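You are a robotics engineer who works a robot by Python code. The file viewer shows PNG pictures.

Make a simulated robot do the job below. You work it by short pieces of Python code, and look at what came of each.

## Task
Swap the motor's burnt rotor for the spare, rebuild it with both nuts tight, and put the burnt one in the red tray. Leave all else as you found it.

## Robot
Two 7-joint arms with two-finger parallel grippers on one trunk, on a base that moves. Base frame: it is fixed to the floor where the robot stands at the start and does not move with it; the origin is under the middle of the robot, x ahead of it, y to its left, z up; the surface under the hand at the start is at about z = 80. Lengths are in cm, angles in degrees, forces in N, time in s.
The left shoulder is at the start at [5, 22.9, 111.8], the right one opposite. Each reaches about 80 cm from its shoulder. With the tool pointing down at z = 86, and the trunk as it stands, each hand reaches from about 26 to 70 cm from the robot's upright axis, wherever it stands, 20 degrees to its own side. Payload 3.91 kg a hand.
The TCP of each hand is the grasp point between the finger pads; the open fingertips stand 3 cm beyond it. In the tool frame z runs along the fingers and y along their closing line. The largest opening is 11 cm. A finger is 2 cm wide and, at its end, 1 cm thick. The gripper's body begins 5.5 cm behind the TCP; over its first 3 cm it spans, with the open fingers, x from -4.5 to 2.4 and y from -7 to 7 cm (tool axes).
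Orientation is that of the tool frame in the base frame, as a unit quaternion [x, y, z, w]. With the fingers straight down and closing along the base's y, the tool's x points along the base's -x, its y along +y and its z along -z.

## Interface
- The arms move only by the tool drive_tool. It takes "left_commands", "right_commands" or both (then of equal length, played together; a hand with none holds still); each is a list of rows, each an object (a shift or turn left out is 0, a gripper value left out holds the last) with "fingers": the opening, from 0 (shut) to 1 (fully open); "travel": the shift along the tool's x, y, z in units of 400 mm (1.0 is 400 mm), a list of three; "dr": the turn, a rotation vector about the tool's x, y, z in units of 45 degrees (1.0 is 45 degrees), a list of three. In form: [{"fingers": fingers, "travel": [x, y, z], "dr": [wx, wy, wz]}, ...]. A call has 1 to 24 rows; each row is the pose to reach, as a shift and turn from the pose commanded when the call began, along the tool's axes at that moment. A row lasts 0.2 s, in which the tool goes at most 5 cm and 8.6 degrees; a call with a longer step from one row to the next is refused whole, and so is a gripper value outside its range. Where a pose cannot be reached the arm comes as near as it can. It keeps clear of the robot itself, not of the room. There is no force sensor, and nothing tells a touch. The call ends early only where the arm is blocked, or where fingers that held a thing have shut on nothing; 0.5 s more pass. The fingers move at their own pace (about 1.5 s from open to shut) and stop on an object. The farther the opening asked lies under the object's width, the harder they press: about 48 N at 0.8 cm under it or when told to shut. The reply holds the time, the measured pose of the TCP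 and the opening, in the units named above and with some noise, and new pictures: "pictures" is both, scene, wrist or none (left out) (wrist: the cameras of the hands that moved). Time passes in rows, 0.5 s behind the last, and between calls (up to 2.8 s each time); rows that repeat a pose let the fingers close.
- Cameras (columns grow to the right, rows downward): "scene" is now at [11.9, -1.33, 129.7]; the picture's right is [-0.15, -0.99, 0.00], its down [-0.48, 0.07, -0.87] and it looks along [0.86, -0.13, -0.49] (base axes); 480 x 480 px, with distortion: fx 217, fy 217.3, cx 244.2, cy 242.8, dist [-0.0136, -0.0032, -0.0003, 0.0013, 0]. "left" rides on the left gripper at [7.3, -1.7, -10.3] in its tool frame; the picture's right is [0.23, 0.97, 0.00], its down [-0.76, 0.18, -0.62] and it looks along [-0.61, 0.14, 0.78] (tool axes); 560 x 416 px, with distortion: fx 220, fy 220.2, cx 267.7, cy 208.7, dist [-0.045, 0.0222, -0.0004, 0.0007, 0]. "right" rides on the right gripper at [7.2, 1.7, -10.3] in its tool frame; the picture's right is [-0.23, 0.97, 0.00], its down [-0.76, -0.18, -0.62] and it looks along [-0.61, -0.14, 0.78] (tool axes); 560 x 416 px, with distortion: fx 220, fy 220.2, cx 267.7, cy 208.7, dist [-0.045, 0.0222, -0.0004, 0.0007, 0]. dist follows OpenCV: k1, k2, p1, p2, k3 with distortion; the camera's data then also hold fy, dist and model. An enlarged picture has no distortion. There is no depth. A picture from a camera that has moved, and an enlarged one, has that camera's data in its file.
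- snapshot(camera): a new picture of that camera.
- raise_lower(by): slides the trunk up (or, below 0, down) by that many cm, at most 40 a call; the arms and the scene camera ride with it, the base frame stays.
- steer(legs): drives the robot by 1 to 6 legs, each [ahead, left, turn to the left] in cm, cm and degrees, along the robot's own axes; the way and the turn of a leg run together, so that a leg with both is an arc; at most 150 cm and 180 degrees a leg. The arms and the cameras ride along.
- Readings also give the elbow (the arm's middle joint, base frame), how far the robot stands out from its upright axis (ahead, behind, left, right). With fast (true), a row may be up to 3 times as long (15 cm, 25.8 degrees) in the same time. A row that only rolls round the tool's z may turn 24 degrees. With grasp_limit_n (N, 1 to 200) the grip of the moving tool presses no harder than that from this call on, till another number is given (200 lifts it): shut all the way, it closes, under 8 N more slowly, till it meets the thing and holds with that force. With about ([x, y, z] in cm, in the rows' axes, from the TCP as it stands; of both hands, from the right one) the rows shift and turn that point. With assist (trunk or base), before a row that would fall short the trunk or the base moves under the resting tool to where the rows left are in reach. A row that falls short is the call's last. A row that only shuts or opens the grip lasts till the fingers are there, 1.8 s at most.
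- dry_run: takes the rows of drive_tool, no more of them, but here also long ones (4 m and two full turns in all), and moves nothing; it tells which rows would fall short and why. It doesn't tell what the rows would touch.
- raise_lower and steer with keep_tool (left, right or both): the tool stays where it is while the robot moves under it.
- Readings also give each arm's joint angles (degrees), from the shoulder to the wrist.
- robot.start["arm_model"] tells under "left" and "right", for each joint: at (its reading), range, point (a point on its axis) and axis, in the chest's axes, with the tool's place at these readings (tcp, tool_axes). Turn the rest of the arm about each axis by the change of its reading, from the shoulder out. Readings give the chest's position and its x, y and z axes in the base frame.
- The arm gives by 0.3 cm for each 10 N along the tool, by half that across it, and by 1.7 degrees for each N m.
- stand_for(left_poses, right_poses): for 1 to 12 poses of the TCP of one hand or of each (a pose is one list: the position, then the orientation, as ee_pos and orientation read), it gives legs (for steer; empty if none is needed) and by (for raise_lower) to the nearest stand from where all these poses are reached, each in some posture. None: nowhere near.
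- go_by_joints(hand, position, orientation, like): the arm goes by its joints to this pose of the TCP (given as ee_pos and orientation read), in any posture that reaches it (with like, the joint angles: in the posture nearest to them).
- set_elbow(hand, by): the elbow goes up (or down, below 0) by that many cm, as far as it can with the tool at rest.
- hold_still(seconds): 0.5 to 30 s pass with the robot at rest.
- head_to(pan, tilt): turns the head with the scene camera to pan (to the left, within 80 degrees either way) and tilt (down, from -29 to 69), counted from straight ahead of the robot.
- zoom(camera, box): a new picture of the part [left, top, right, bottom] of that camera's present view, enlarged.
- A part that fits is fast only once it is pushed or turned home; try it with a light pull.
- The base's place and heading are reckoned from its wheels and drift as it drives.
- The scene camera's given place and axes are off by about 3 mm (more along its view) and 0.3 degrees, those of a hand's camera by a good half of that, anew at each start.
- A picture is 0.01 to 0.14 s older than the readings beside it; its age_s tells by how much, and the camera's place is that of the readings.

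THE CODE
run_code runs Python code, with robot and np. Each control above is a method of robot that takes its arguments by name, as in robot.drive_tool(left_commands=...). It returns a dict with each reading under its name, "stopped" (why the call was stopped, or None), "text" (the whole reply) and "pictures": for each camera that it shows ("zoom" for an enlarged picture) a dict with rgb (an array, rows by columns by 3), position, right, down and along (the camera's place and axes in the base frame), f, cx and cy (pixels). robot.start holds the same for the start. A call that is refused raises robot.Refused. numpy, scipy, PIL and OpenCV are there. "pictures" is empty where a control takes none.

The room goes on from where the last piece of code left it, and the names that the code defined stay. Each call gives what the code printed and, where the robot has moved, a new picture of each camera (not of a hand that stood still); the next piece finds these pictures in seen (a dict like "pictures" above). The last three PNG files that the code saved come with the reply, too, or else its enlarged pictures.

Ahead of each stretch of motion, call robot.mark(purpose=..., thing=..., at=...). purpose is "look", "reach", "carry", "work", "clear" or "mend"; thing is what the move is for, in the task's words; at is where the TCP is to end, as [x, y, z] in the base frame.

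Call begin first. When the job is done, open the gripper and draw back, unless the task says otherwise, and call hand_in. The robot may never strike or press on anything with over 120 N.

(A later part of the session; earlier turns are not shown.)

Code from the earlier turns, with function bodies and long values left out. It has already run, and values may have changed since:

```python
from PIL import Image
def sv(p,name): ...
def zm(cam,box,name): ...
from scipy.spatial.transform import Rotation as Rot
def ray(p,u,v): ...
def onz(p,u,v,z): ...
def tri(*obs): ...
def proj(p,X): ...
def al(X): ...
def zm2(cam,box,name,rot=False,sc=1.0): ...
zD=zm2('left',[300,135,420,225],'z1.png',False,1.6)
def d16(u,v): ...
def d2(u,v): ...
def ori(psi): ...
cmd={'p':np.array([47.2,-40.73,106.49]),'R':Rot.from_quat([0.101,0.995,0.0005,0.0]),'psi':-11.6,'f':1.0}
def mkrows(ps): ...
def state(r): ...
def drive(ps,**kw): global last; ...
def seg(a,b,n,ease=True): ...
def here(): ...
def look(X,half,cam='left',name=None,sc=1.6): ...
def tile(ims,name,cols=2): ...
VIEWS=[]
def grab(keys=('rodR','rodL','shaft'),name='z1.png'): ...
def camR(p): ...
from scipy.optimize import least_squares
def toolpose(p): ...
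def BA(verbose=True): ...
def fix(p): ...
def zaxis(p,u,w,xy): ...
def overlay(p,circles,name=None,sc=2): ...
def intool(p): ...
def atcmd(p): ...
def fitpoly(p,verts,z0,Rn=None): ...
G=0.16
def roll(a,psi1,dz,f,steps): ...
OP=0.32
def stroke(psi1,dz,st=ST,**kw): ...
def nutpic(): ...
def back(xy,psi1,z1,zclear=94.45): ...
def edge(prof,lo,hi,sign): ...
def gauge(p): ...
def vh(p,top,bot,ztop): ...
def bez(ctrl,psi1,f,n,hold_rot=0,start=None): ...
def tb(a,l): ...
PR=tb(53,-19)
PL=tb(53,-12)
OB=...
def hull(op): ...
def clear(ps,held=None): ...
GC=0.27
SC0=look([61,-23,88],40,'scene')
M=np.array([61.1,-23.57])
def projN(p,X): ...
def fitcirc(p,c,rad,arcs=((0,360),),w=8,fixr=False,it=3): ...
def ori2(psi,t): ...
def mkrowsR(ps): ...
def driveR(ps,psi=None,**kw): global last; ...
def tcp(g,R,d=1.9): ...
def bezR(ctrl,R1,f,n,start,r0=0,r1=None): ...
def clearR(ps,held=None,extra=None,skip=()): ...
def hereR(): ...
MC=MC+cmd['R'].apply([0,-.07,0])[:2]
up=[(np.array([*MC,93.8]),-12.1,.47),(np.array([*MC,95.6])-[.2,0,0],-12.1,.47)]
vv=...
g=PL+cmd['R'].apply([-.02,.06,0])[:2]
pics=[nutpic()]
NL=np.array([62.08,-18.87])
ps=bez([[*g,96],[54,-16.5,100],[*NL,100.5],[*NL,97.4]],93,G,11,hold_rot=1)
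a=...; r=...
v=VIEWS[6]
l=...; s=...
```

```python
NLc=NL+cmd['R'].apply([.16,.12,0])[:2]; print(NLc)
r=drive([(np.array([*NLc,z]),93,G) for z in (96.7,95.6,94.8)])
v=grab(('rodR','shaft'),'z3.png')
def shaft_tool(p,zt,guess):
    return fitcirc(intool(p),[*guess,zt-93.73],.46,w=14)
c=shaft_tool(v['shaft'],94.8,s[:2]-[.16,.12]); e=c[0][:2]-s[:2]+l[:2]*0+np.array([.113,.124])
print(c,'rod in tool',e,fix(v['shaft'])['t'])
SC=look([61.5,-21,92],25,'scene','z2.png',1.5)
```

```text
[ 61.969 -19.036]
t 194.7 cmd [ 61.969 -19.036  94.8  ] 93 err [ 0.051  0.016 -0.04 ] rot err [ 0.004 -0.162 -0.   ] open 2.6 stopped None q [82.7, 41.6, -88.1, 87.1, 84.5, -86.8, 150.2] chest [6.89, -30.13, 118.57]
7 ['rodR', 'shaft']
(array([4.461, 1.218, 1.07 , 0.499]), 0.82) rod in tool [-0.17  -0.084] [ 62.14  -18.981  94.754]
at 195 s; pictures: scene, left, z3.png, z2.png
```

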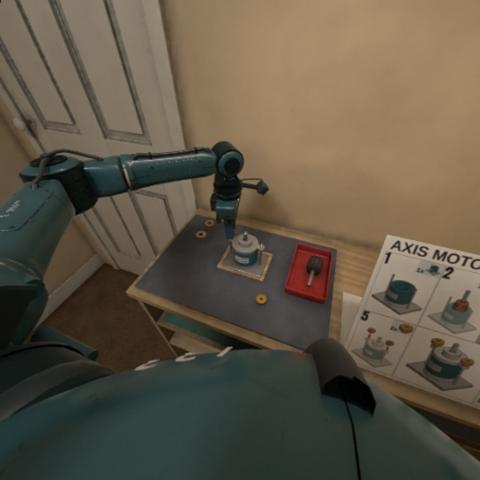

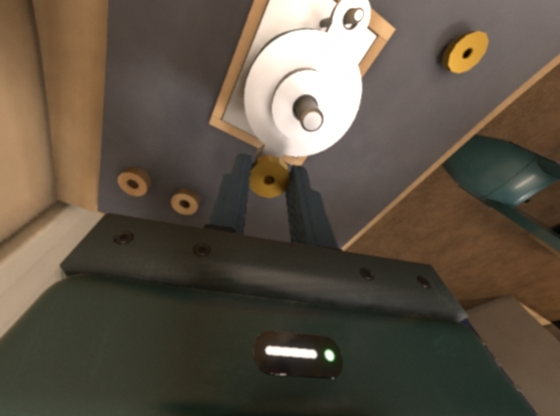

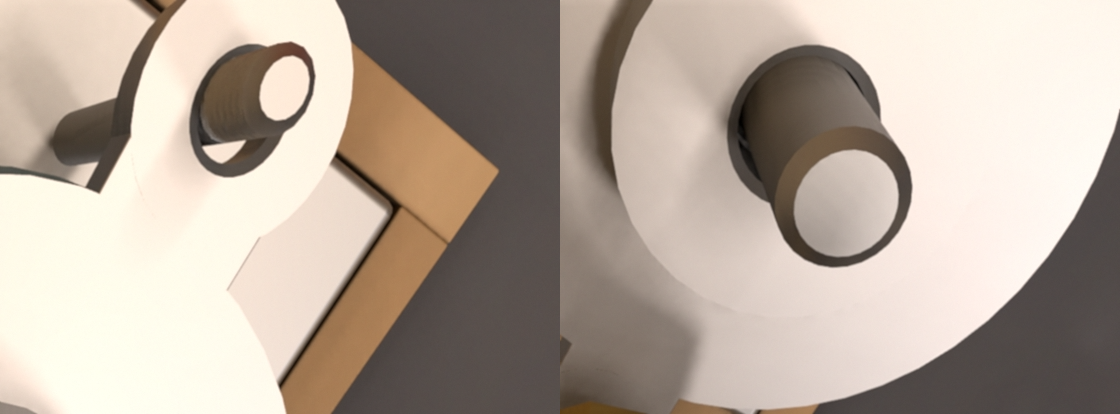

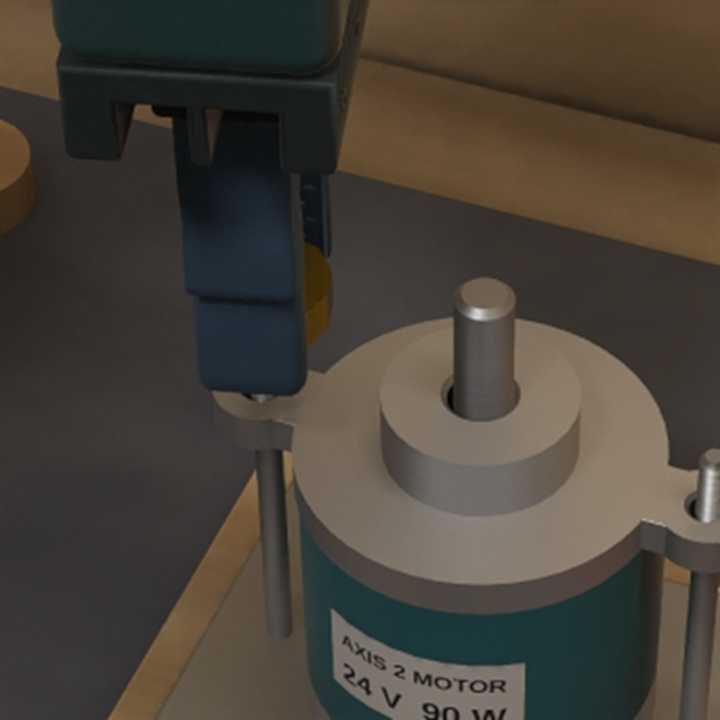

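```python
v6=VIEWS[6]; v=VIEWS[7]; zt=97.38
l0=onz(intool(a),*d2(558,363),zt-90.95); r0_=onz(intool(v6['rodR']),286,78,zt-90.95); s0_=onz(intool(v6['shaft']),295,217,zt-93.73)
zt=94.77
r1_=onz(intool(v['rodR']),284.5,88,zt-90.95); s1_=onz(intool(v['shaft']),846.5-560,203.5,zt-93.73)
e1=(l0+r1_-r0_)[:2]; e2=(l0+s1_-s0_)[:2]; print(e1,e2)
e=(e1+e2)/2-[0,-.02]
NLc=NLc+cmd['R'].apply([*(e*0.9),0])[:2]; print(NLc)
r=drive([(np.array([*NLc,z]),93,G) for z in (94.65,94.4,94.15,93.85,93.55)],pictures='wrist')
pics.append(nutpic()); print(gauge(pics[-1]),fix(pics[-1])['t'])
tile([p['rgb'] for p in pics[-2:]],'z1.png')
SC=look([61.5,-21,92],25,'scene','z2.png',1.5)
```

```text
[-0.126 -0.129] [-0.14  -0.128]
[ 62.06  -18.912]
t 195.8 cmd [ 62.06  -18.912  93.55 ] 93 err [0.21  0.012 0.13 ] rot err [ 0.004 -0.162 -0.   ] open 2.6 stopped None q [81.6, 41.5, -88.3, 86.5, 83.8, -85.7, 149.8] chest [6.9, -30.13, 118.57]
(282, np.float64(76.4), np.float64(329.4), np.float64(115.9)) [ 62.207 -18.855  93.721]
at 196 s; pictures: scene, left, z1.png, z2.png
```

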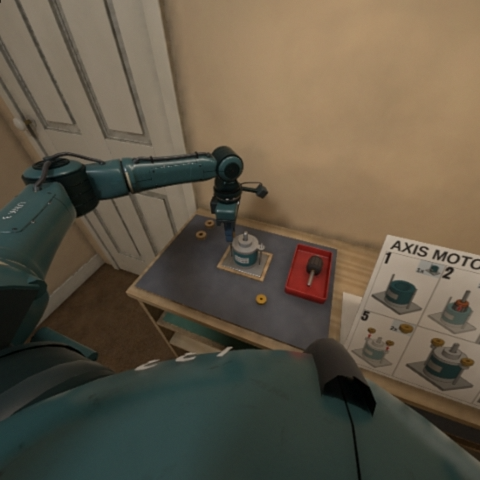

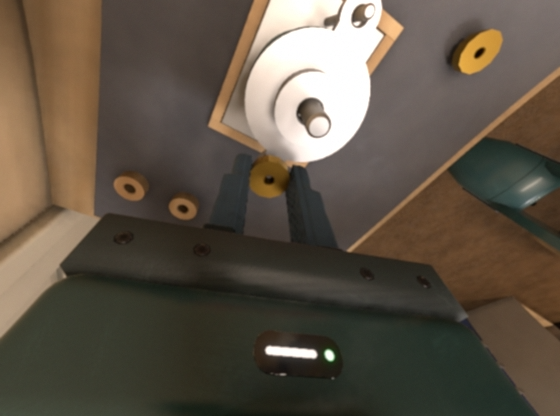

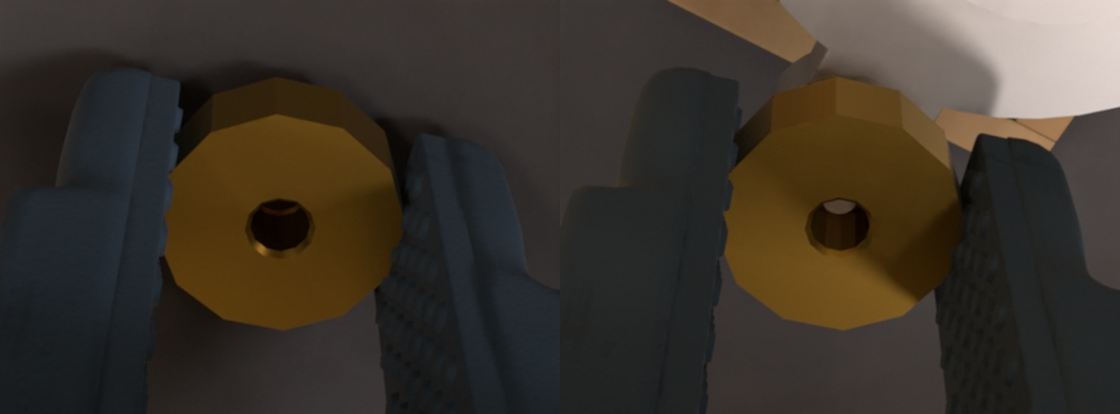

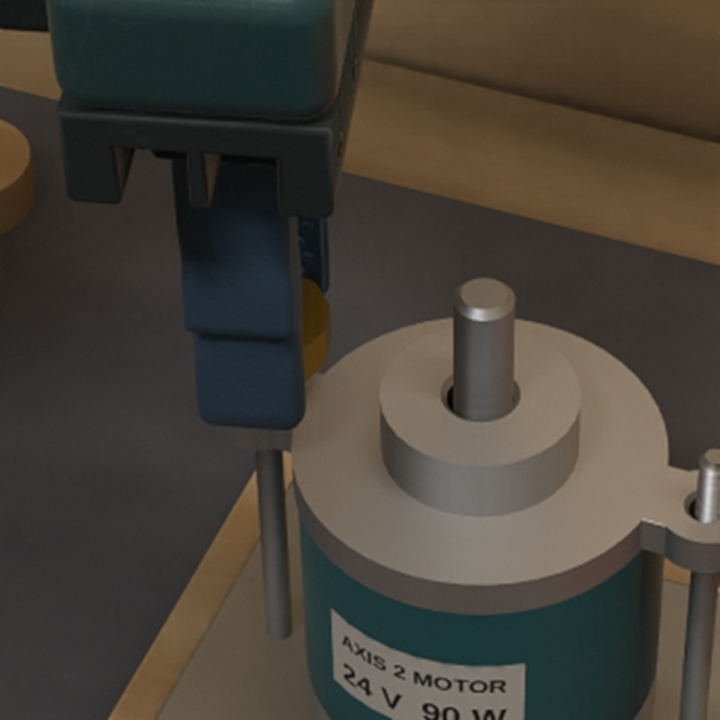

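```python
robot.mark(purpose="work", thing="left nut", at=[62.1,-18.87,93.3])
r=drive(roll(here(),-147.0,-0.07,G,[6,10,16,22,23,23,23,23,23,23,22,16,10]))
pics.append(nutpic()); print(gauge(pics[-1]))
NL=np.array([62.09,-18.87])
r=back(NL,93.0,93.62); pics.append(nutpic()); print(gauge(pics[-1]))
tile([p['rgb'] for p in pics[-3:]],'z1.png')
SC=look([61.5,-21,92],25,'scene','z2.png',1.5)
```

```text
t 198.8 cmd [ 62.06  -18.912  93.48 ] -147.0 err [0.17  0.062 0.13 ] rot err [ 0.142 -0.077 -0.117] open 2.6 stopped None q [84.0, 41.4, -92.4, 86.2, 85.8, -83.4, -90.2] chest [6.89, -30.05, 118.93]
(282, np.float64(71.7), np.float64(328.8), np.float64(116.5))
t 202.1 cmd [ 62.09 -18.87  93.62] 93.0 err [ 0.16 -0.01 -0.03] rot err [-0.004  0.162  0.162] open 3.54 stopped None q [81.4, 41.4, -88.5, 86.0, 84.0, -85.5, 149.6] chest [6.84, -30.11, 118.8]
(287, np.float64(75.7), np.float64(328.9), np.float64(113.3))
at 202 s; pictures: scene, left, z1.png, z2.png
```

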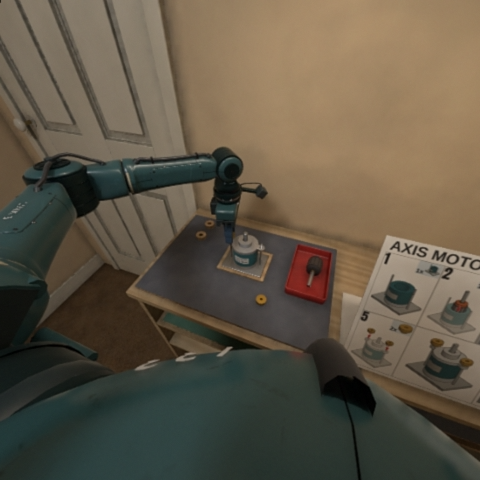

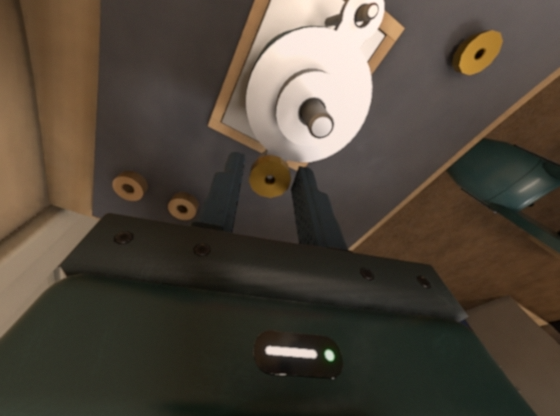

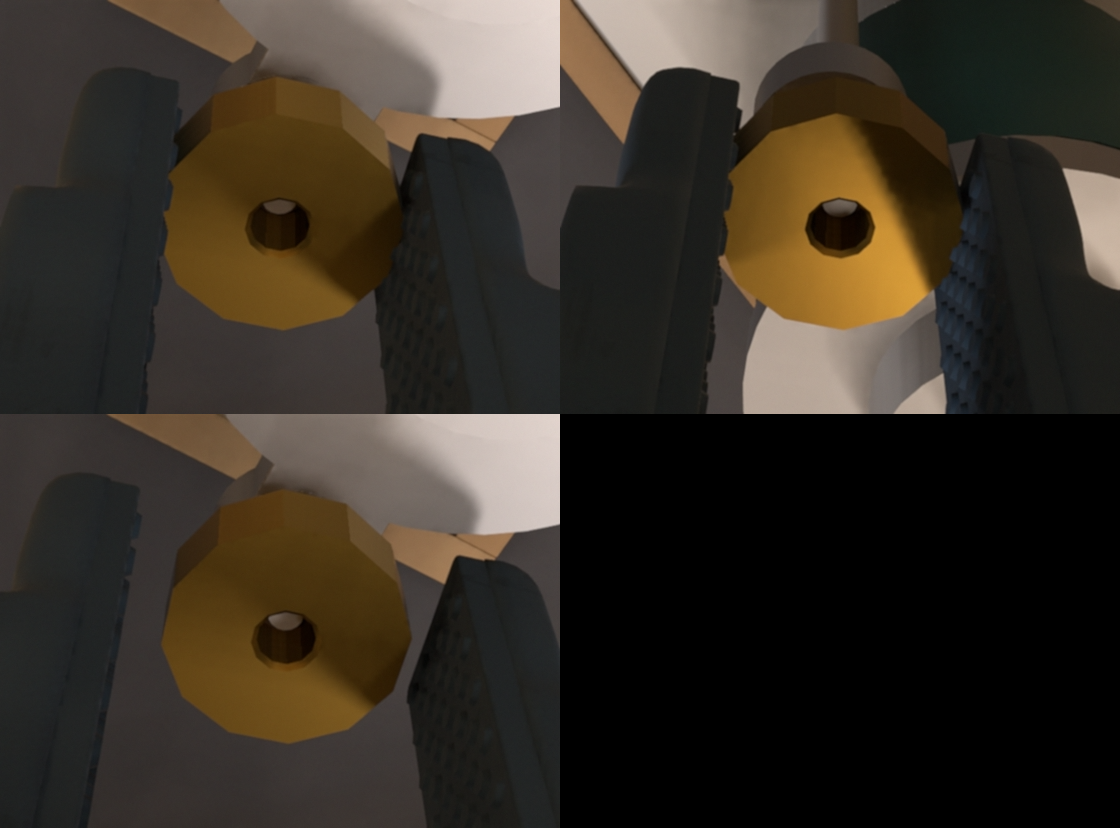

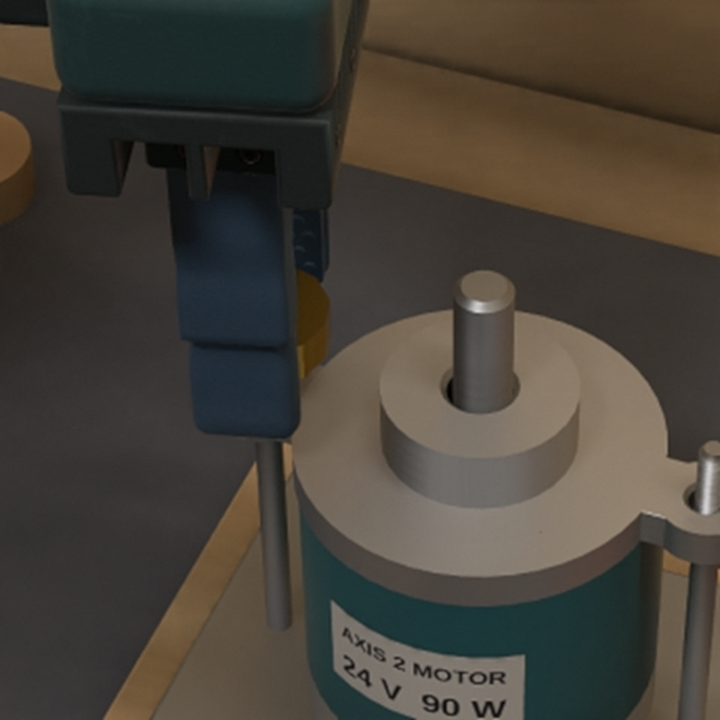

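```python
zn=93.62
for i in range(4):
    r=stroke(-147.0,-0.09); pics.append(nutpic()); print(gauge(pics[-1]))
    if r['stopped']: break
    zn-=0.066
    r=back(NL,93.0,zn); pics.append(nutpic()); g0=gauge(pics[-1]); print(g0)
    if r['stopped'] or abs(g0[0]-282)>22 or abs(g0[2]-328)>20 or gauge(pics[-3])[3]-g0[3]<1.2: print('check'); break
tile([p['rgb'] for p in pics[-4:]],'z1.png')
SC=look([61.5,-21,92],25,'scene','z2.png',1.5)
```

```text
t 205.3 cmd [ 62.09 -18.87  93.53] -147.0 err [0.01 0.   0.02] rot err [-0.252  0.045 -0.008] open 2.62 stopped None q [84.0, 41.5, -92.8, 86.2, 86.1, -82.9, -90.3] chest [6.94, -30.18, 118.99]
(283, np.float64(68.9), np.float64(324.7), np.float64(110.2))
t 208.6 cmd [ 62.09  -18.87   93.554] 93.0 err [0.1   0.12  0.056] rot err [0.075 0.245 0.162] open 3.51 stopped None q [83.3, 41.6, -91.0, 86.3, 85.4, -84.4, 149.7] chest [6.88, -30.2, 118.68]
(283, np.float64(63.0), np.float64(318.0), np.float64(111.1))
t 211.8 cmd [ 62.09  -18.87   93.464] -147.0 err [-0.03  -0.05   0.056] rot err [-0.285  0.155 -0.117] open 2.62 stopped None q [85.6, 41.6, -94.8, 86.4, 87.5, -81.9, -90.3] chest [6.83, -30.12, 118.61]
(284, np.float64(65.0), np.float64(318.7), np.float64(107.1))
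t 215.1 cmd [ 62.09  -18.87   93.488] 93.0 err [0.32  0.11  0.082] rot err [-0.087  0.241 -0.   ] open 3.51 stopped None q [83.6, 41.3, -91.7, 85.7, 85.8, -83.7, 149.3] chest [6.84, -30.13, 118.71]
(295, np.float64(71.3), np.float64(323.8), np.float64(107.4))
t 218.3 cmd [ 62.09  -18.87   93.398] -147.0 err [0.07  0.02  0.112] rot err [-0.11  -0.033 -0.227] open 2.61 stopped None q [85.7, 41.5, -94.8, 86.6, 87.2, -82.1, -90.2] chest [7.04, -30.26, 118.53]
(283, np.float64(70.9), np.float64(322.9), np.float64(103.7))
t 221.6 cmd [ 62.09  -18.87   93.422] 93.0 err [-0.02   0.12   0.158] rot err [0.075 0.245 0.241] open 3.53 stopped None q [83.6, 41.4, -92.0, 86.0, 85.8, -83.7, 149.7] chest [6.84, -30.15, 118.77]
(286, np.float64(65.9), np.float64(319.5), np.float64(104.4))
t 224.8 cmd [ 62.09  -18.87   93.332] -147.0 err [0.01  0.02  0.038] rot err [-0.077 -0.142 -0.117] open 2.61 stopped None q [86.3, 41.4, -96.0, 86.4, 87.7, -81.3, -90.2] chest [6.96, -30.03, 118.72]
(283, np.float64(69.2), np.float64(320.6), np.float64(100.3))
t 228.2 cmd [ 62.09  -18.87   93.356] 93.0 err [-0.02   0.05  -0.066] rot err [-0.008  0.324 -0.083] open 3.52 stopped None q [84.6, 41.3, -93.2, 86.1, 86.6, -83.1, 149.7] chest [6.94, -30.2, 118.62]
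(281, np.float64(73.3), np.float64(327.2), np.float64(101.3))
at 228 s; pictures: scene, z1.png, z2.png
```

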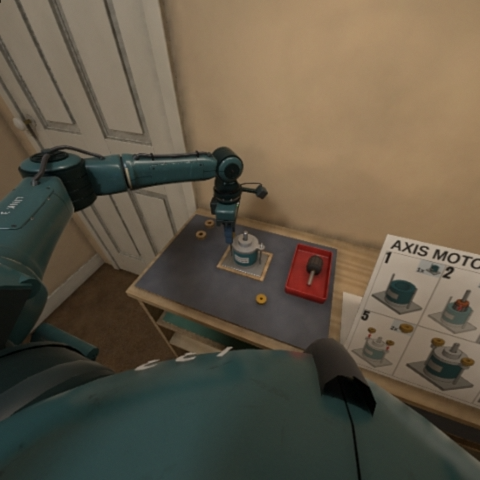

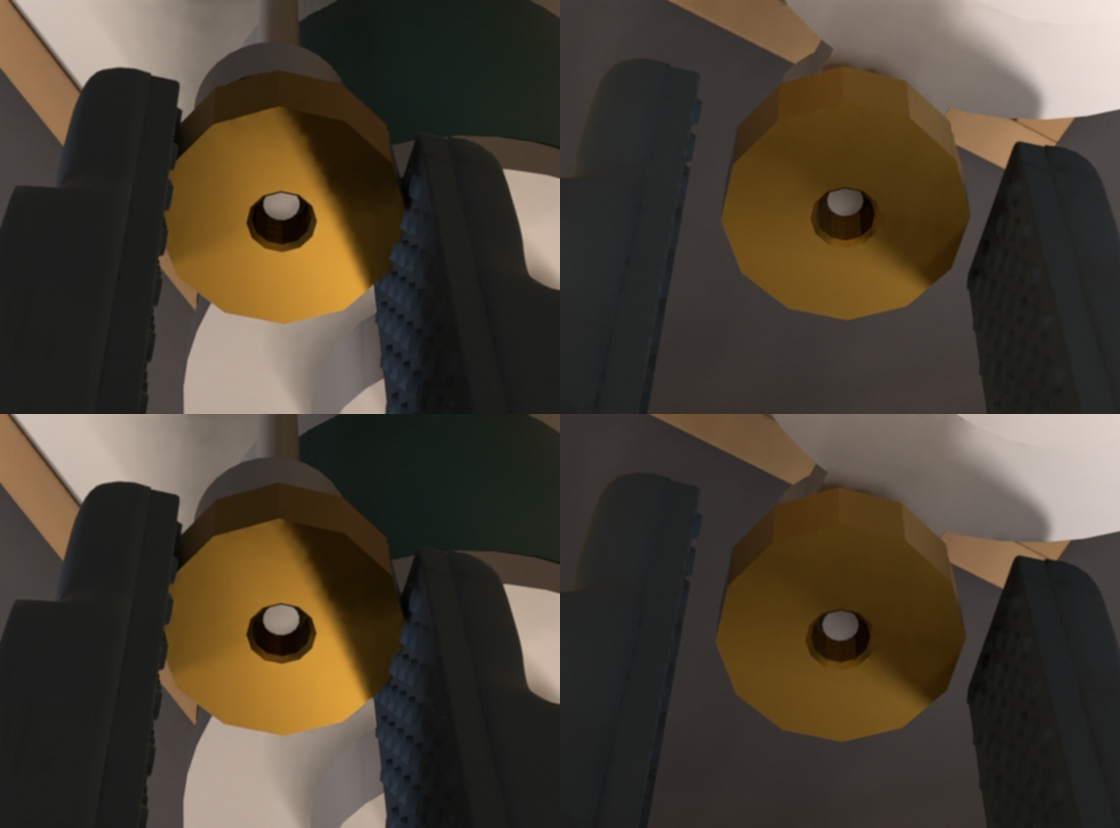

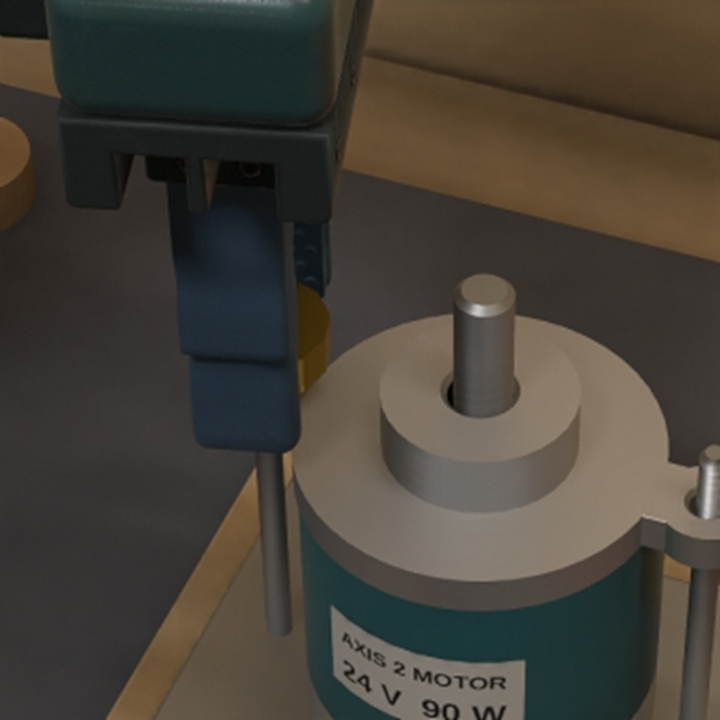

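```python
r=stroke(-127.0,-0.07,st=[10,18,23,23.5,23.5,23.5,23.5,23,20,16,10,6]); pics.append(nutpic()); print(gauge(pics[-1]))
tile([p['rgb'] for p in pics[-2:]],'z1.png')
SC=look([61.5,-21,92],25,'scene','z2.png',1.5)
```

```text
t 232.1 cmd [ 62.09  -18.87   93.286] -127.0 err [-0.01   0.1   -0.046] rot err [ 0.     0.    -0.177] open 2.6 stopped None q [86.9, 41.3, -96.7, 86.4, 88.1, -81.1, -70.2] chest [6.96, -30.2, 118.64]
(283, np.float64(73.7), np.float64(326.5), np.float64(98.6))
at 232 s; pictures: scene, left, z1.png, z2.png
```

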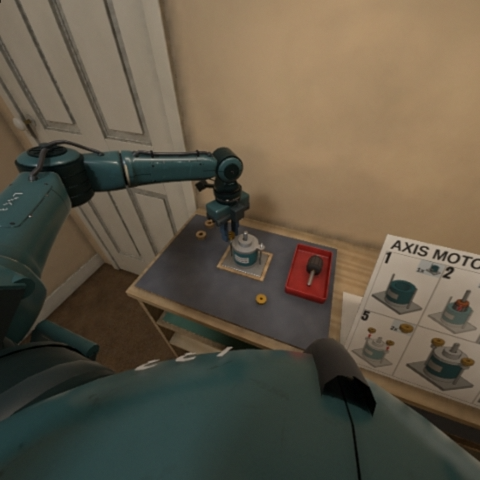

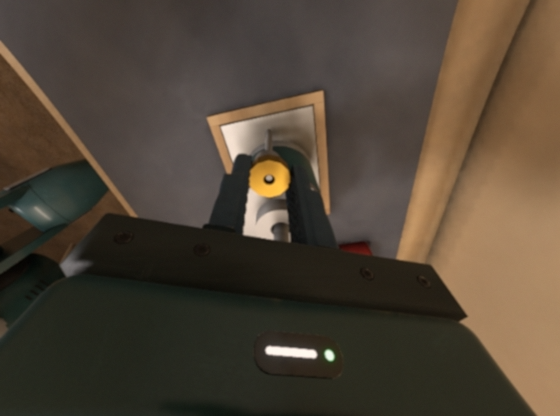

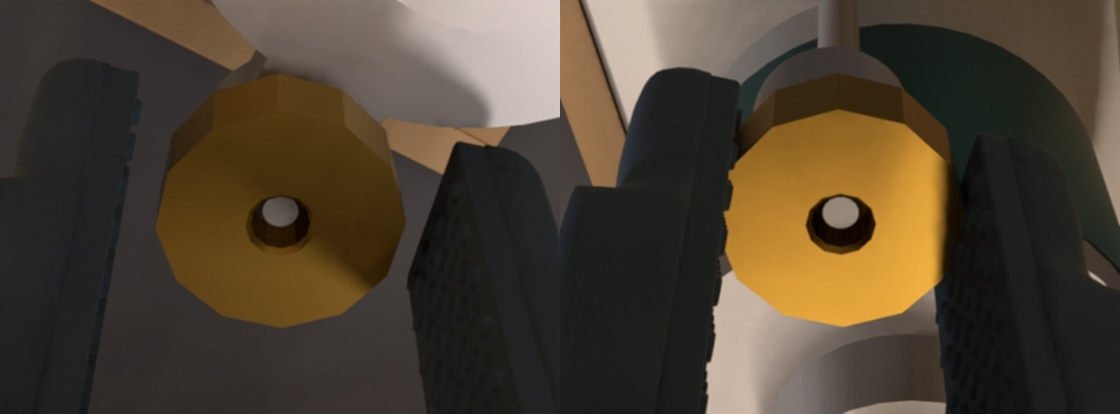

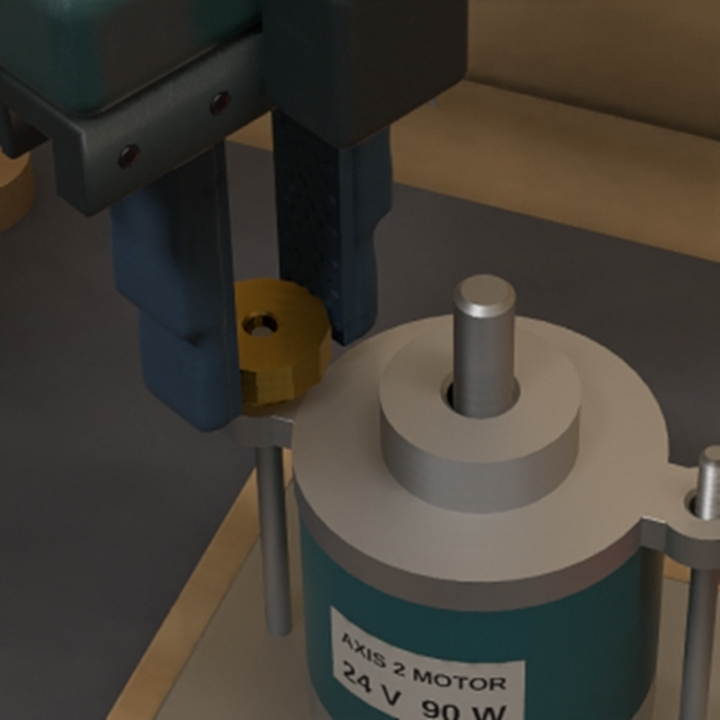

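```python
def nutang(p):
    q=intool(p); im=p['rgb'].astype(float); br=(im[...,0]-im[...,2])/(im[...,0]+im[...,2]+10)
    us=np.arange(205,360,2); X=np.array([onz(q,u,edge(br[:,u-1:u+2].mean(1),270,360,-1),2.1)[:2] for u in us])
    best=None
    for a0 in np.radians(np.arange(-15,15,5)):
        def f(x):
            d=X-[x[0],-.02]; an=np.arctan2(d[:,1],d[:,0])-x[1]; return np.linalg.norm(d,axis=1)*np.cos((an+np.pi/12)%(np.pi/6)-np.pi/12)-1.343
        s=least_squares(f,[0,a0],loss='cauchy',f_scale=.01)
        if best is None or s.cost<best.cost: best=s
    return round((np.degrees(best.x[1])+15)%30-15,1)
print([nutang(p) for p in pics])
r=drive(roll(here(),-151.0,0,G,[6,8,6,4])); pics.append(nutpic()); print(gauge(pics[-1]),nutang(pics[-1]))
tile([p['rgb'] for p in pics[-2:]],'z1.png')
```

```text
[np.float64(-1.1), np.float64(-0.4), np.float64(-0.7), np.float64(-0.4), np.float64(-0.4), np.float64(0.7), np.float64(-0.2), np.float64(-0.3), np.float64(-0.0), np.float64(-1.2), np.float64(0.6), np.float64(0.3), np.float64(-1.1)]
t 233.3 cmd [ 62.09  -18.87   93.286] -151.0 err [0.16  0.13  0.004] rot err [ 0.029 -0.111 -0.149] open 2.6 stopped None q [86.3, 41.4, -95.9, 86.4, 87.6, -81.5, -94.2] chest [6.96, -30.23, 118.64]
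(282, np.float64(73.9), np.float64(325.2), np.float64(97.1)) 0.6
at 233 s; pictures: scene, left, z1.png
```

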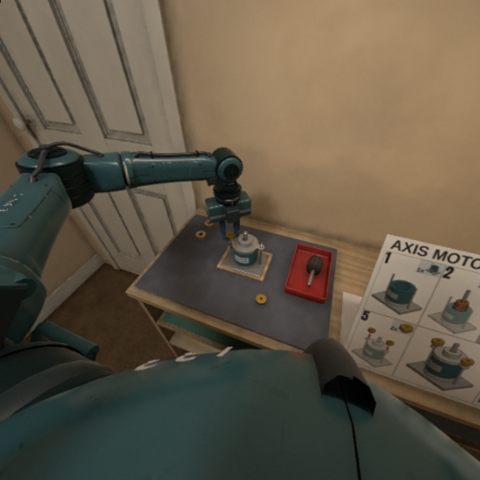

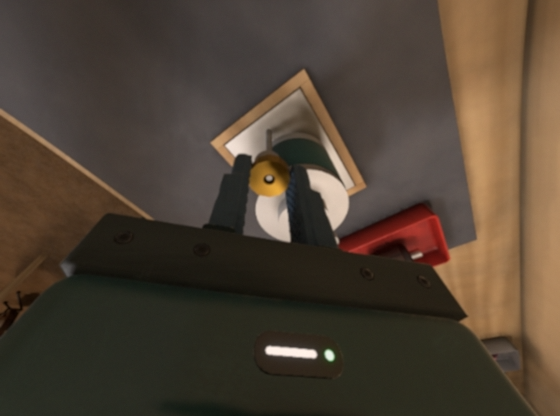

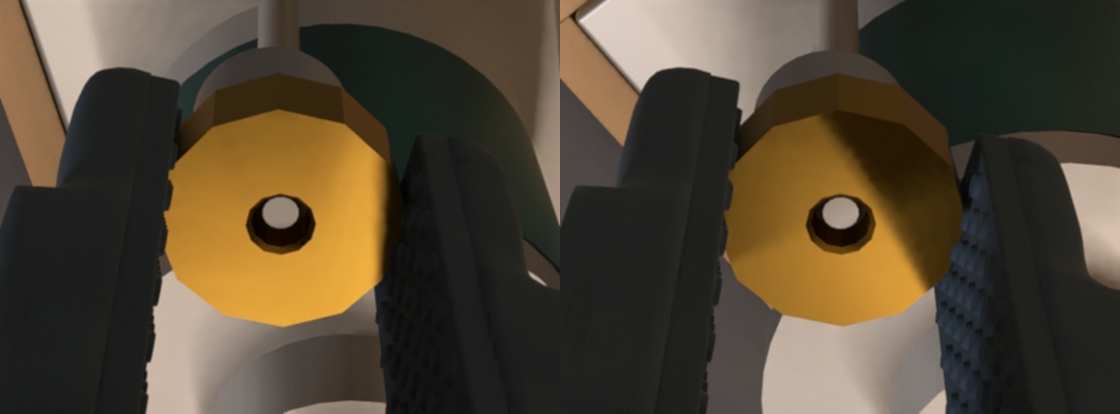

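```python
def regrip(psi1):
    ps=[(cmd['p'],cmd['psi'],OP)]
    return drive(ps+roll(ps[0],psi1,0,OP,[12,22,23,21,12]))
def yawerr(r): return np.degrees((Rot.from_quat(r['left_orientation'])*cmd['R'].inv()).as_rotvec())[2]
r=regrip(-61.0); pics.append(nutpic()); print(gauge(pics[-1]),nutang(pics[-1]))
r=stroke(-79.0,0,st=[5,7,6]); pics.append(nutpic()); print(gauge(pics[-1]),nutang(pics[-1]))
tile([p['rgb'] for p in pics[-2:]],'z1.png')
SC=look([61,-23,88],40,'scene','z2.png',1.5)
```

```text
t 235.7 cmd [ 62.09  -18.87   93.286] -61.0 err [0.14  0.12  0.034] rot err [ 0.041 -0.157 -0.181] open 3.53 stopped None q [85.5, 41.3, -95.3, 86.2, 87.0, -81.6, -4.3] chest [6.86, -30.06, 118.89]
(283, np.float64(69.4), np.float64(322.6), np.float64(98.5)) 0.4
t 237.5 cmd [ 62.09  -18.87   93.286] -79.0 err [0.13  0.12  0.024] rot err [-0.057 -0.25   0.123] open 2.6 stopped None q [85.1, 41.4, -94.7, 86.4, 86.7, -81.8, -22.0] chest [6.89, -30.06, 118.89]
(282, np.float64(69.2), np.float64(321.9), np.float64(97.1)) 0.2
at 237 s; pictures: scene, left, z1.png, z2.png
```

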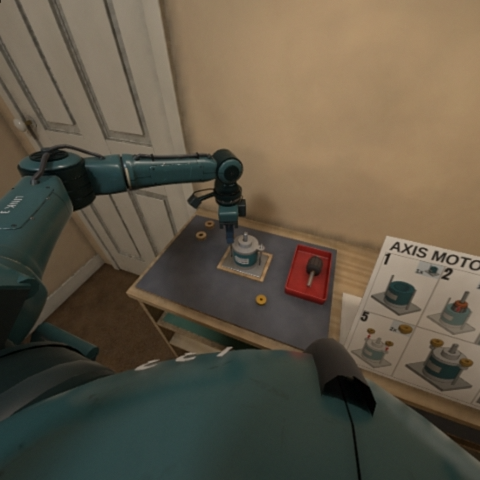

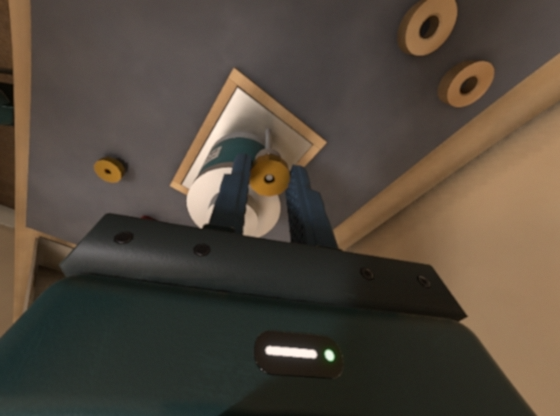

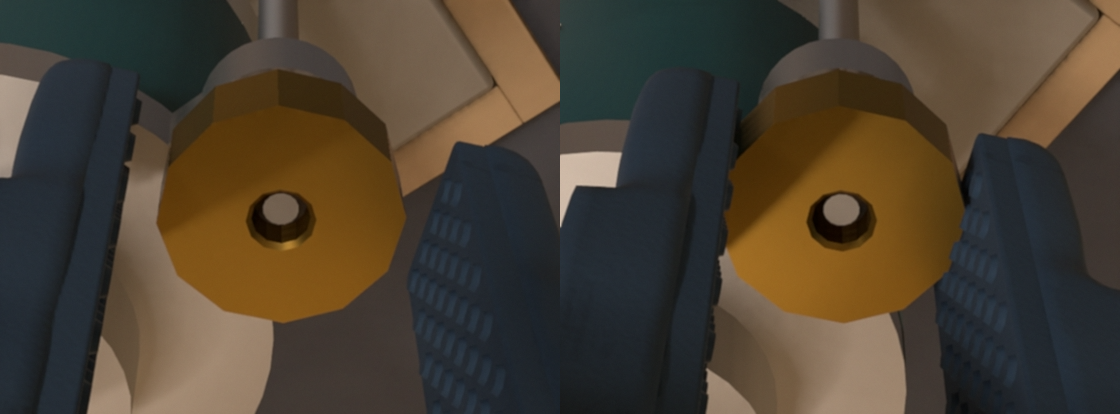

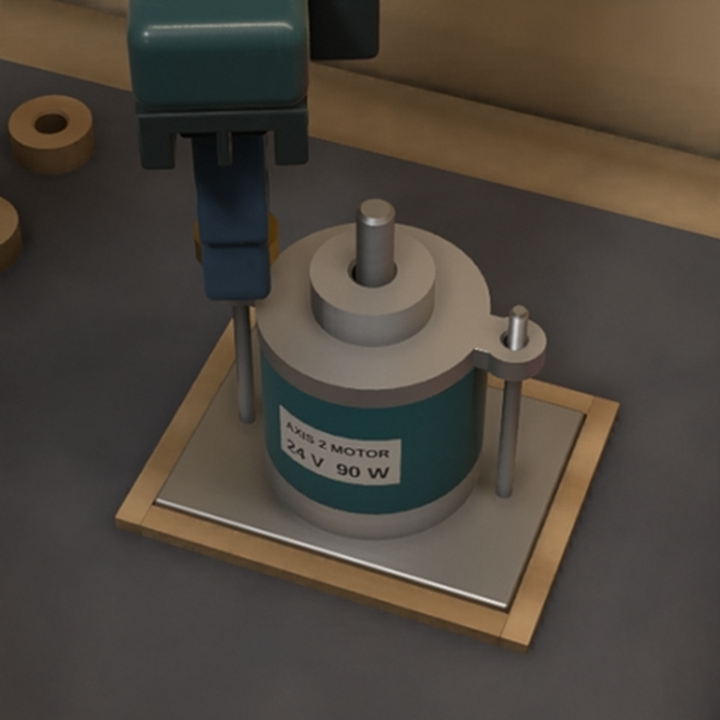

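```python
for i in range(4):
    r=drive(roll(here(),cmd['psi']-17,0,G,[5,7,5])); pics.append(nutpic()); na=nutang(pics[-1]); print(gauge(pics[-1]),na,yawerr(r))
    if r['stopped'] or abs(na)>2.5 or yawerr(r)>1.0: break
tile([p['rgb'] for p in pics[-2:]],'z1.png')
SC=look([61,-23,88],40,'scene','z2.png',1.5)
```

```text
t 238.4 cmd [ 62.09  -18.87   93.286] -96.0 err [0.13  0.12  0.014] rot err [-0.162  0.008  0.162] open 2.6 stopped None q [86.9, 41.5, -96.8, 86.5, 88.2, -80.8, -38.9] chest [6.9, -30.08, 118.64]
(282, np.float64(70.5), np.float64(322.1), np.float64(97.0)) 0.1 0.16186072383756608
t 239.3 cmd [ 62.09  -18.87   93.286] -113.0 err [0.12  0.13  0.014] rot err [-0.191 -0.126  0.666] open 2.6 stopped None q [86.5, 41.6, -96.3, 86.6, 87.8, -81.0, -55.4] chest [6.89, -30.09, 118.65]
(285, np.float64(70.5), np.float64(324.4), np.float64(98.4)) -2.3 0.6660565075395238
t 240.3 cmd [ 62.09  -18.87   93.286] -130.0 err [0.15  0.17  0.004] rot err [-0.464 -0.09   0.823] open 2.61 stopped None q [86.0, 41.7, -95.6, 86.4, 87.7, -81.2, -72.6] chest [6.89, -30.1, 118.65]
(288, np.float64(74.8), np.float64(325.3), np.float64(96.7)) -3.5 0.8231967845854772
at 240 s; pictures: scene, left, z1.png, z2.png
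```

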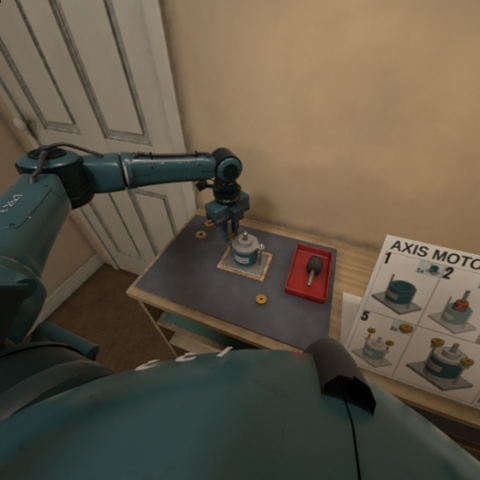

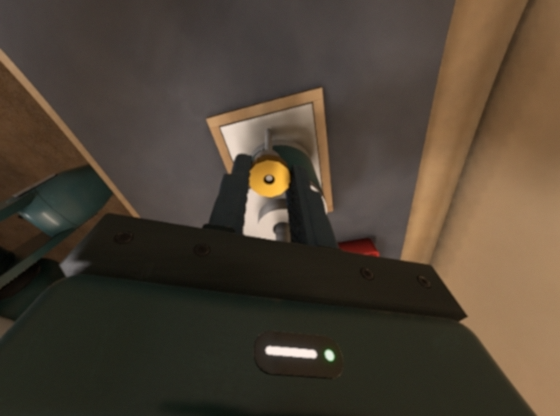

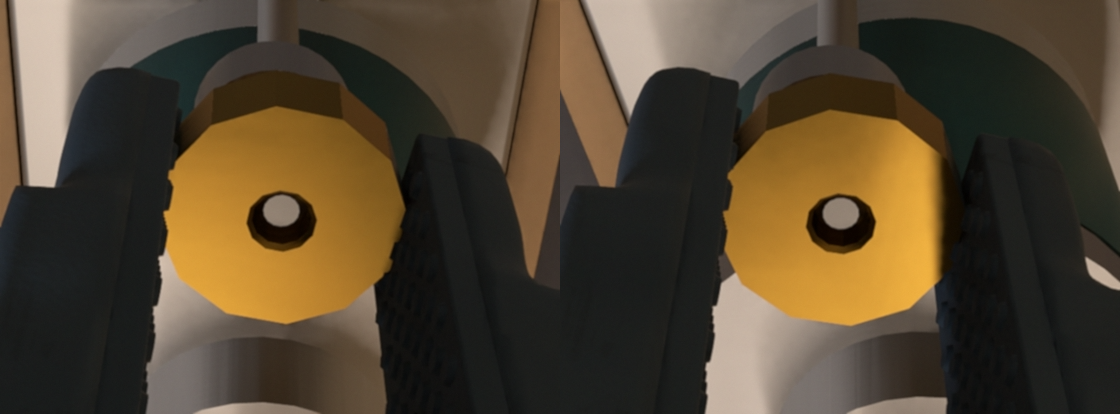

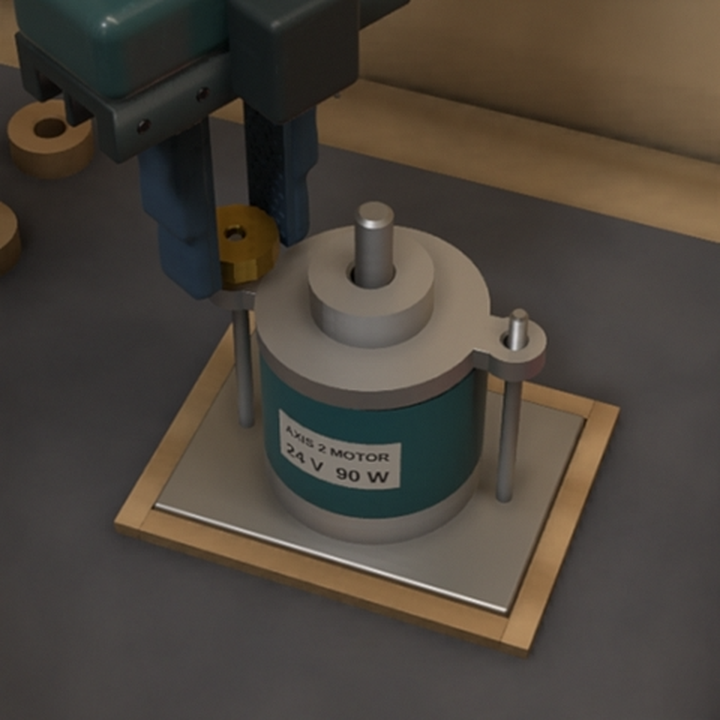

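```python
FLg=np.array([57.2,-15.2,81.77]); BLg=np.array([68.1,-17.5,81.77])
f1=look(FLg,47); f2=look(BLg,47)
print(onz(fix(zD),*d16(809,223),81.77),onz(fix(VIEWS[0]['rodL']),789-560,307,81.77))
tile([f1['rgb'],f2['rgb']],'z1.png')
SCa=robot.zoom(camera='scene',box=[195,205,295,305])['pictures']['zoom']
Image.fromarray(SCa['rgb']).resize((960,960),Image.LANCZOS).save('z2.png')
```

```text
[ 57.114 -15.25   81.77 ] [ 68.158 -17.552  81.77 ]
at 240 s; pictures: z1.png, z2.png
```

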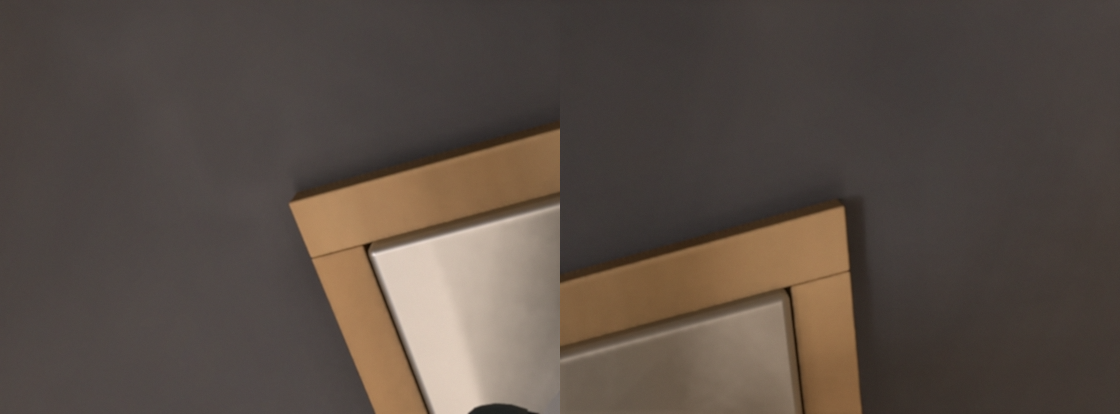

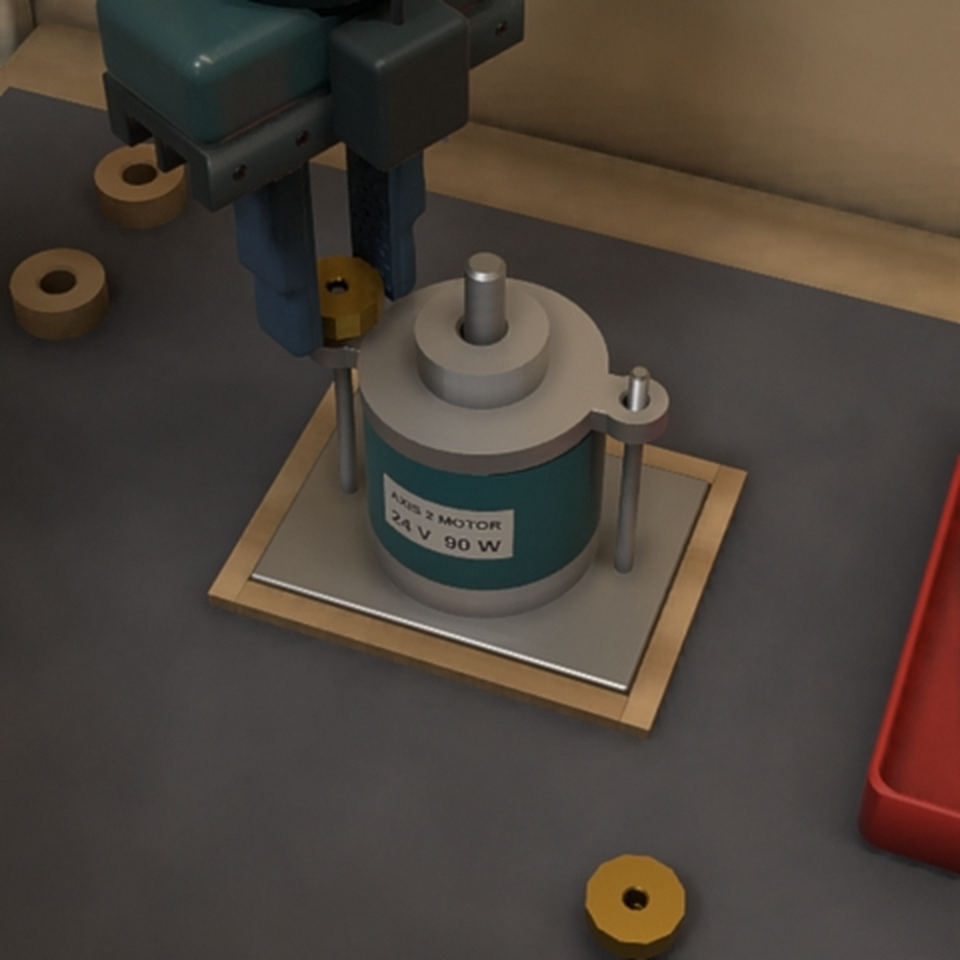

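```python
A1=onz(fix(f1),290,203,81.77);A2=onz(fix(f2),844-560,206,81.77); print(A1,A2,np.degrees(np.arctan2(*(A2-A1)[1::-1])))
SCz=look([60,-24,89],20,'scene','z1.png',2)
Image.fromarray(SC0['rgb']).crop((150,120,390,360)).resize((960,960),Image.LANCZOS).save('z2.png')
```

```text
[ 57.273 -15.149  81.77 ] [ 68.111 -17.446  81.77 ] -11.96467911666745
at 240 s; pictures: z1.png, z2.png
```

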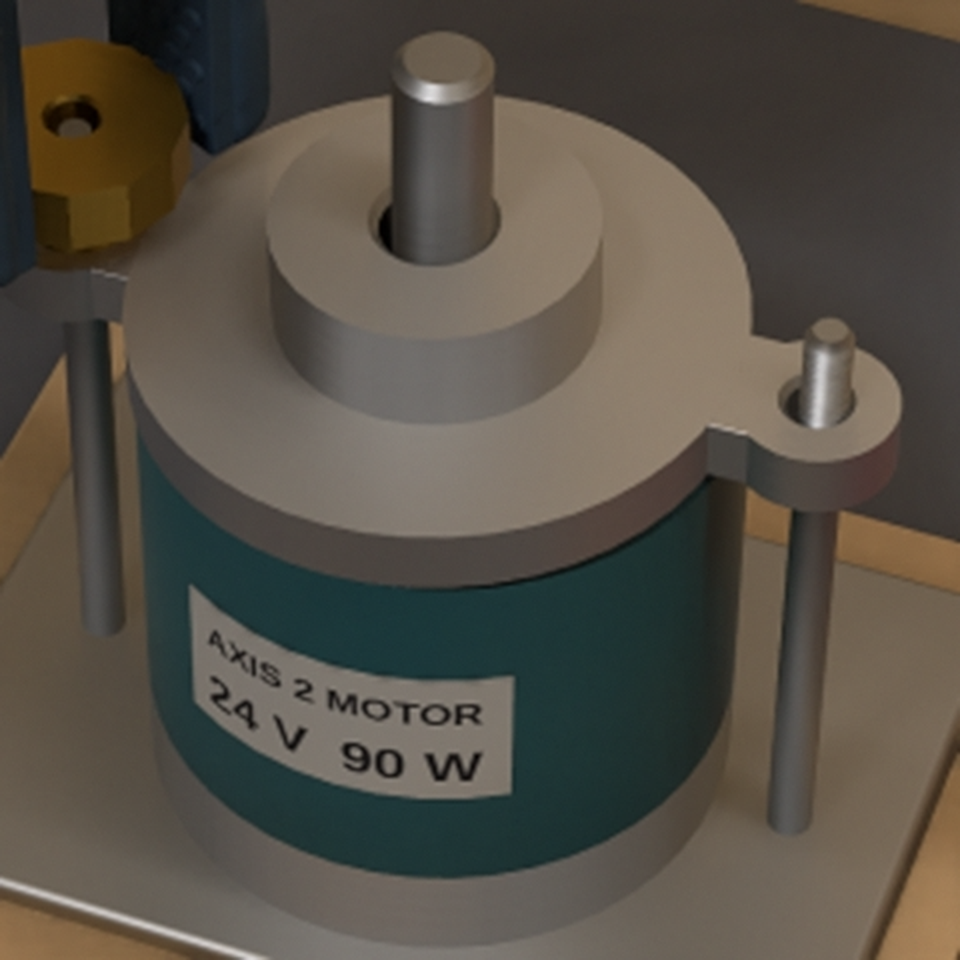

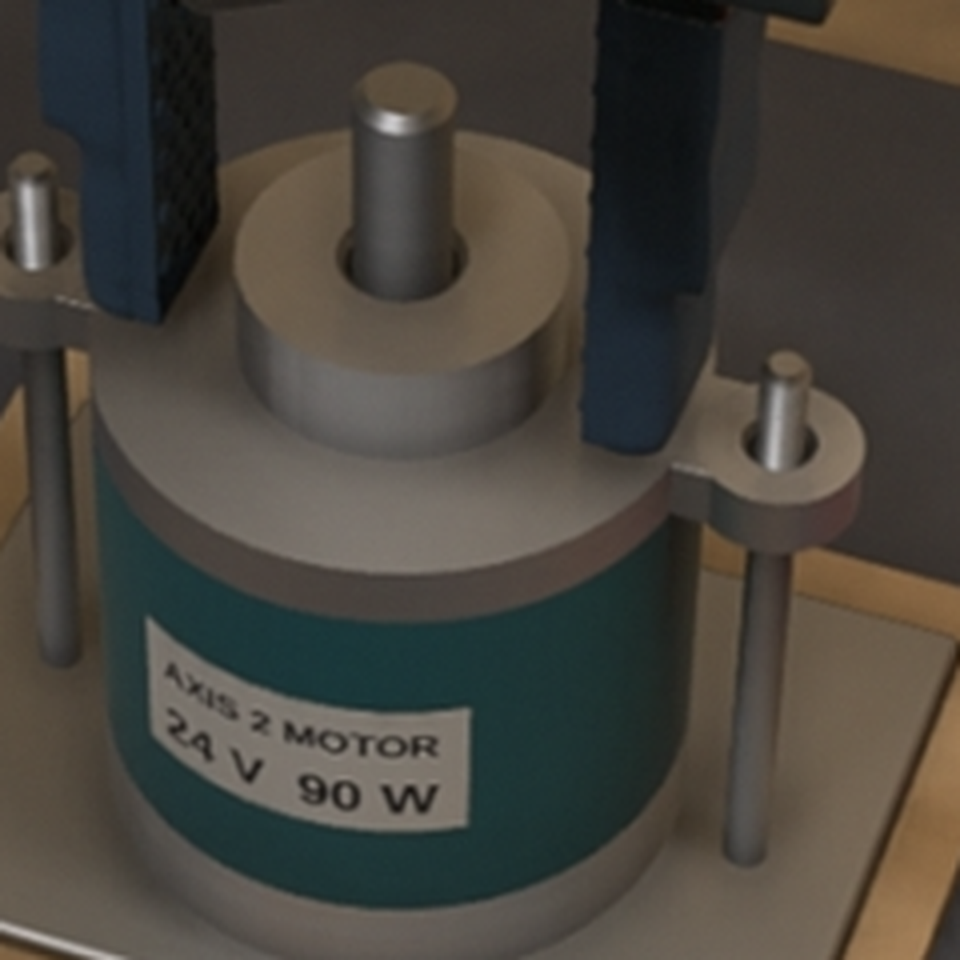

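```python
robot.mark(purpose="clear", thing="left nut", at=[62.1,-18.87,97])
r=drive([(cmd['p'],cmd['psi'],.34)])
LT=nutpic(); print(gauge(LT),nutang(LT),yawerr(r))
OB['nutL']=(*NL,1.39,91.2); OB.pop('rodL')
PRg=PR+ori(-27.3).apply([0,-.07,0])[:2]
up=[(np.array([*NL,94.0]),-130,.34),(np.array([*NL,95.6]),-124,.34)]
ps=up+bez([[59,-16,101],[*PRg,100],[*PRg,92],[*PRg,86.6]],-27.3,.34,13,hold_rot=1,start=up[-1])
if clear(ps)>0.3:
    robot.mark(purpose="reach", thing="right nut", at=[*map(float,PRg),84.8])
    r=drive(ps,pictures='wrist')
    a=look([*PR,82.7],47); _=overlay(intool(a),[(0,0,86.6-82.7,1.39),(0,0,86.6-82.7,.38)],'z1.png'); print(fix(a)['t'])
```

```text
t 240.9 cmd [ 62.09  -18.87   93.286] -130.0 err [-0.12   0.14  -0.116] rot err [0.104 0.048 0.055] open 3.71 stopped None q [86.0, 41.6, -95.8, 86.6, 87.5, -81.5, -72.9] chest [6.86, -30.08, 118.65]
(303, np.float64(80.9), np.float64(332.9), np.float64(97.1)) -3.5 0.054557566570946875
{'body': 0.76, 'rodR': 5.53, 'PR': 0.98, 'ring': 14.39, 'shaft': 2.42, 'boss': 1.26, 'nutL': 0.48}
t 244.3 cmd [ 47.756 -29.833  86.6  ] -27.3 err [0.044 0.103 0.02 ] rot err [ 0.111 -0.027  0.006] open 3.71 stopped None q [77.8, 30.2, -100.0, 105.8, 75.1, -77.7, 62.5] chest [6.95, -30.3, 118.64]
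[ 47.822 -29.763  86.691]
at 244 s; pictures: scene, left, z1.png
```

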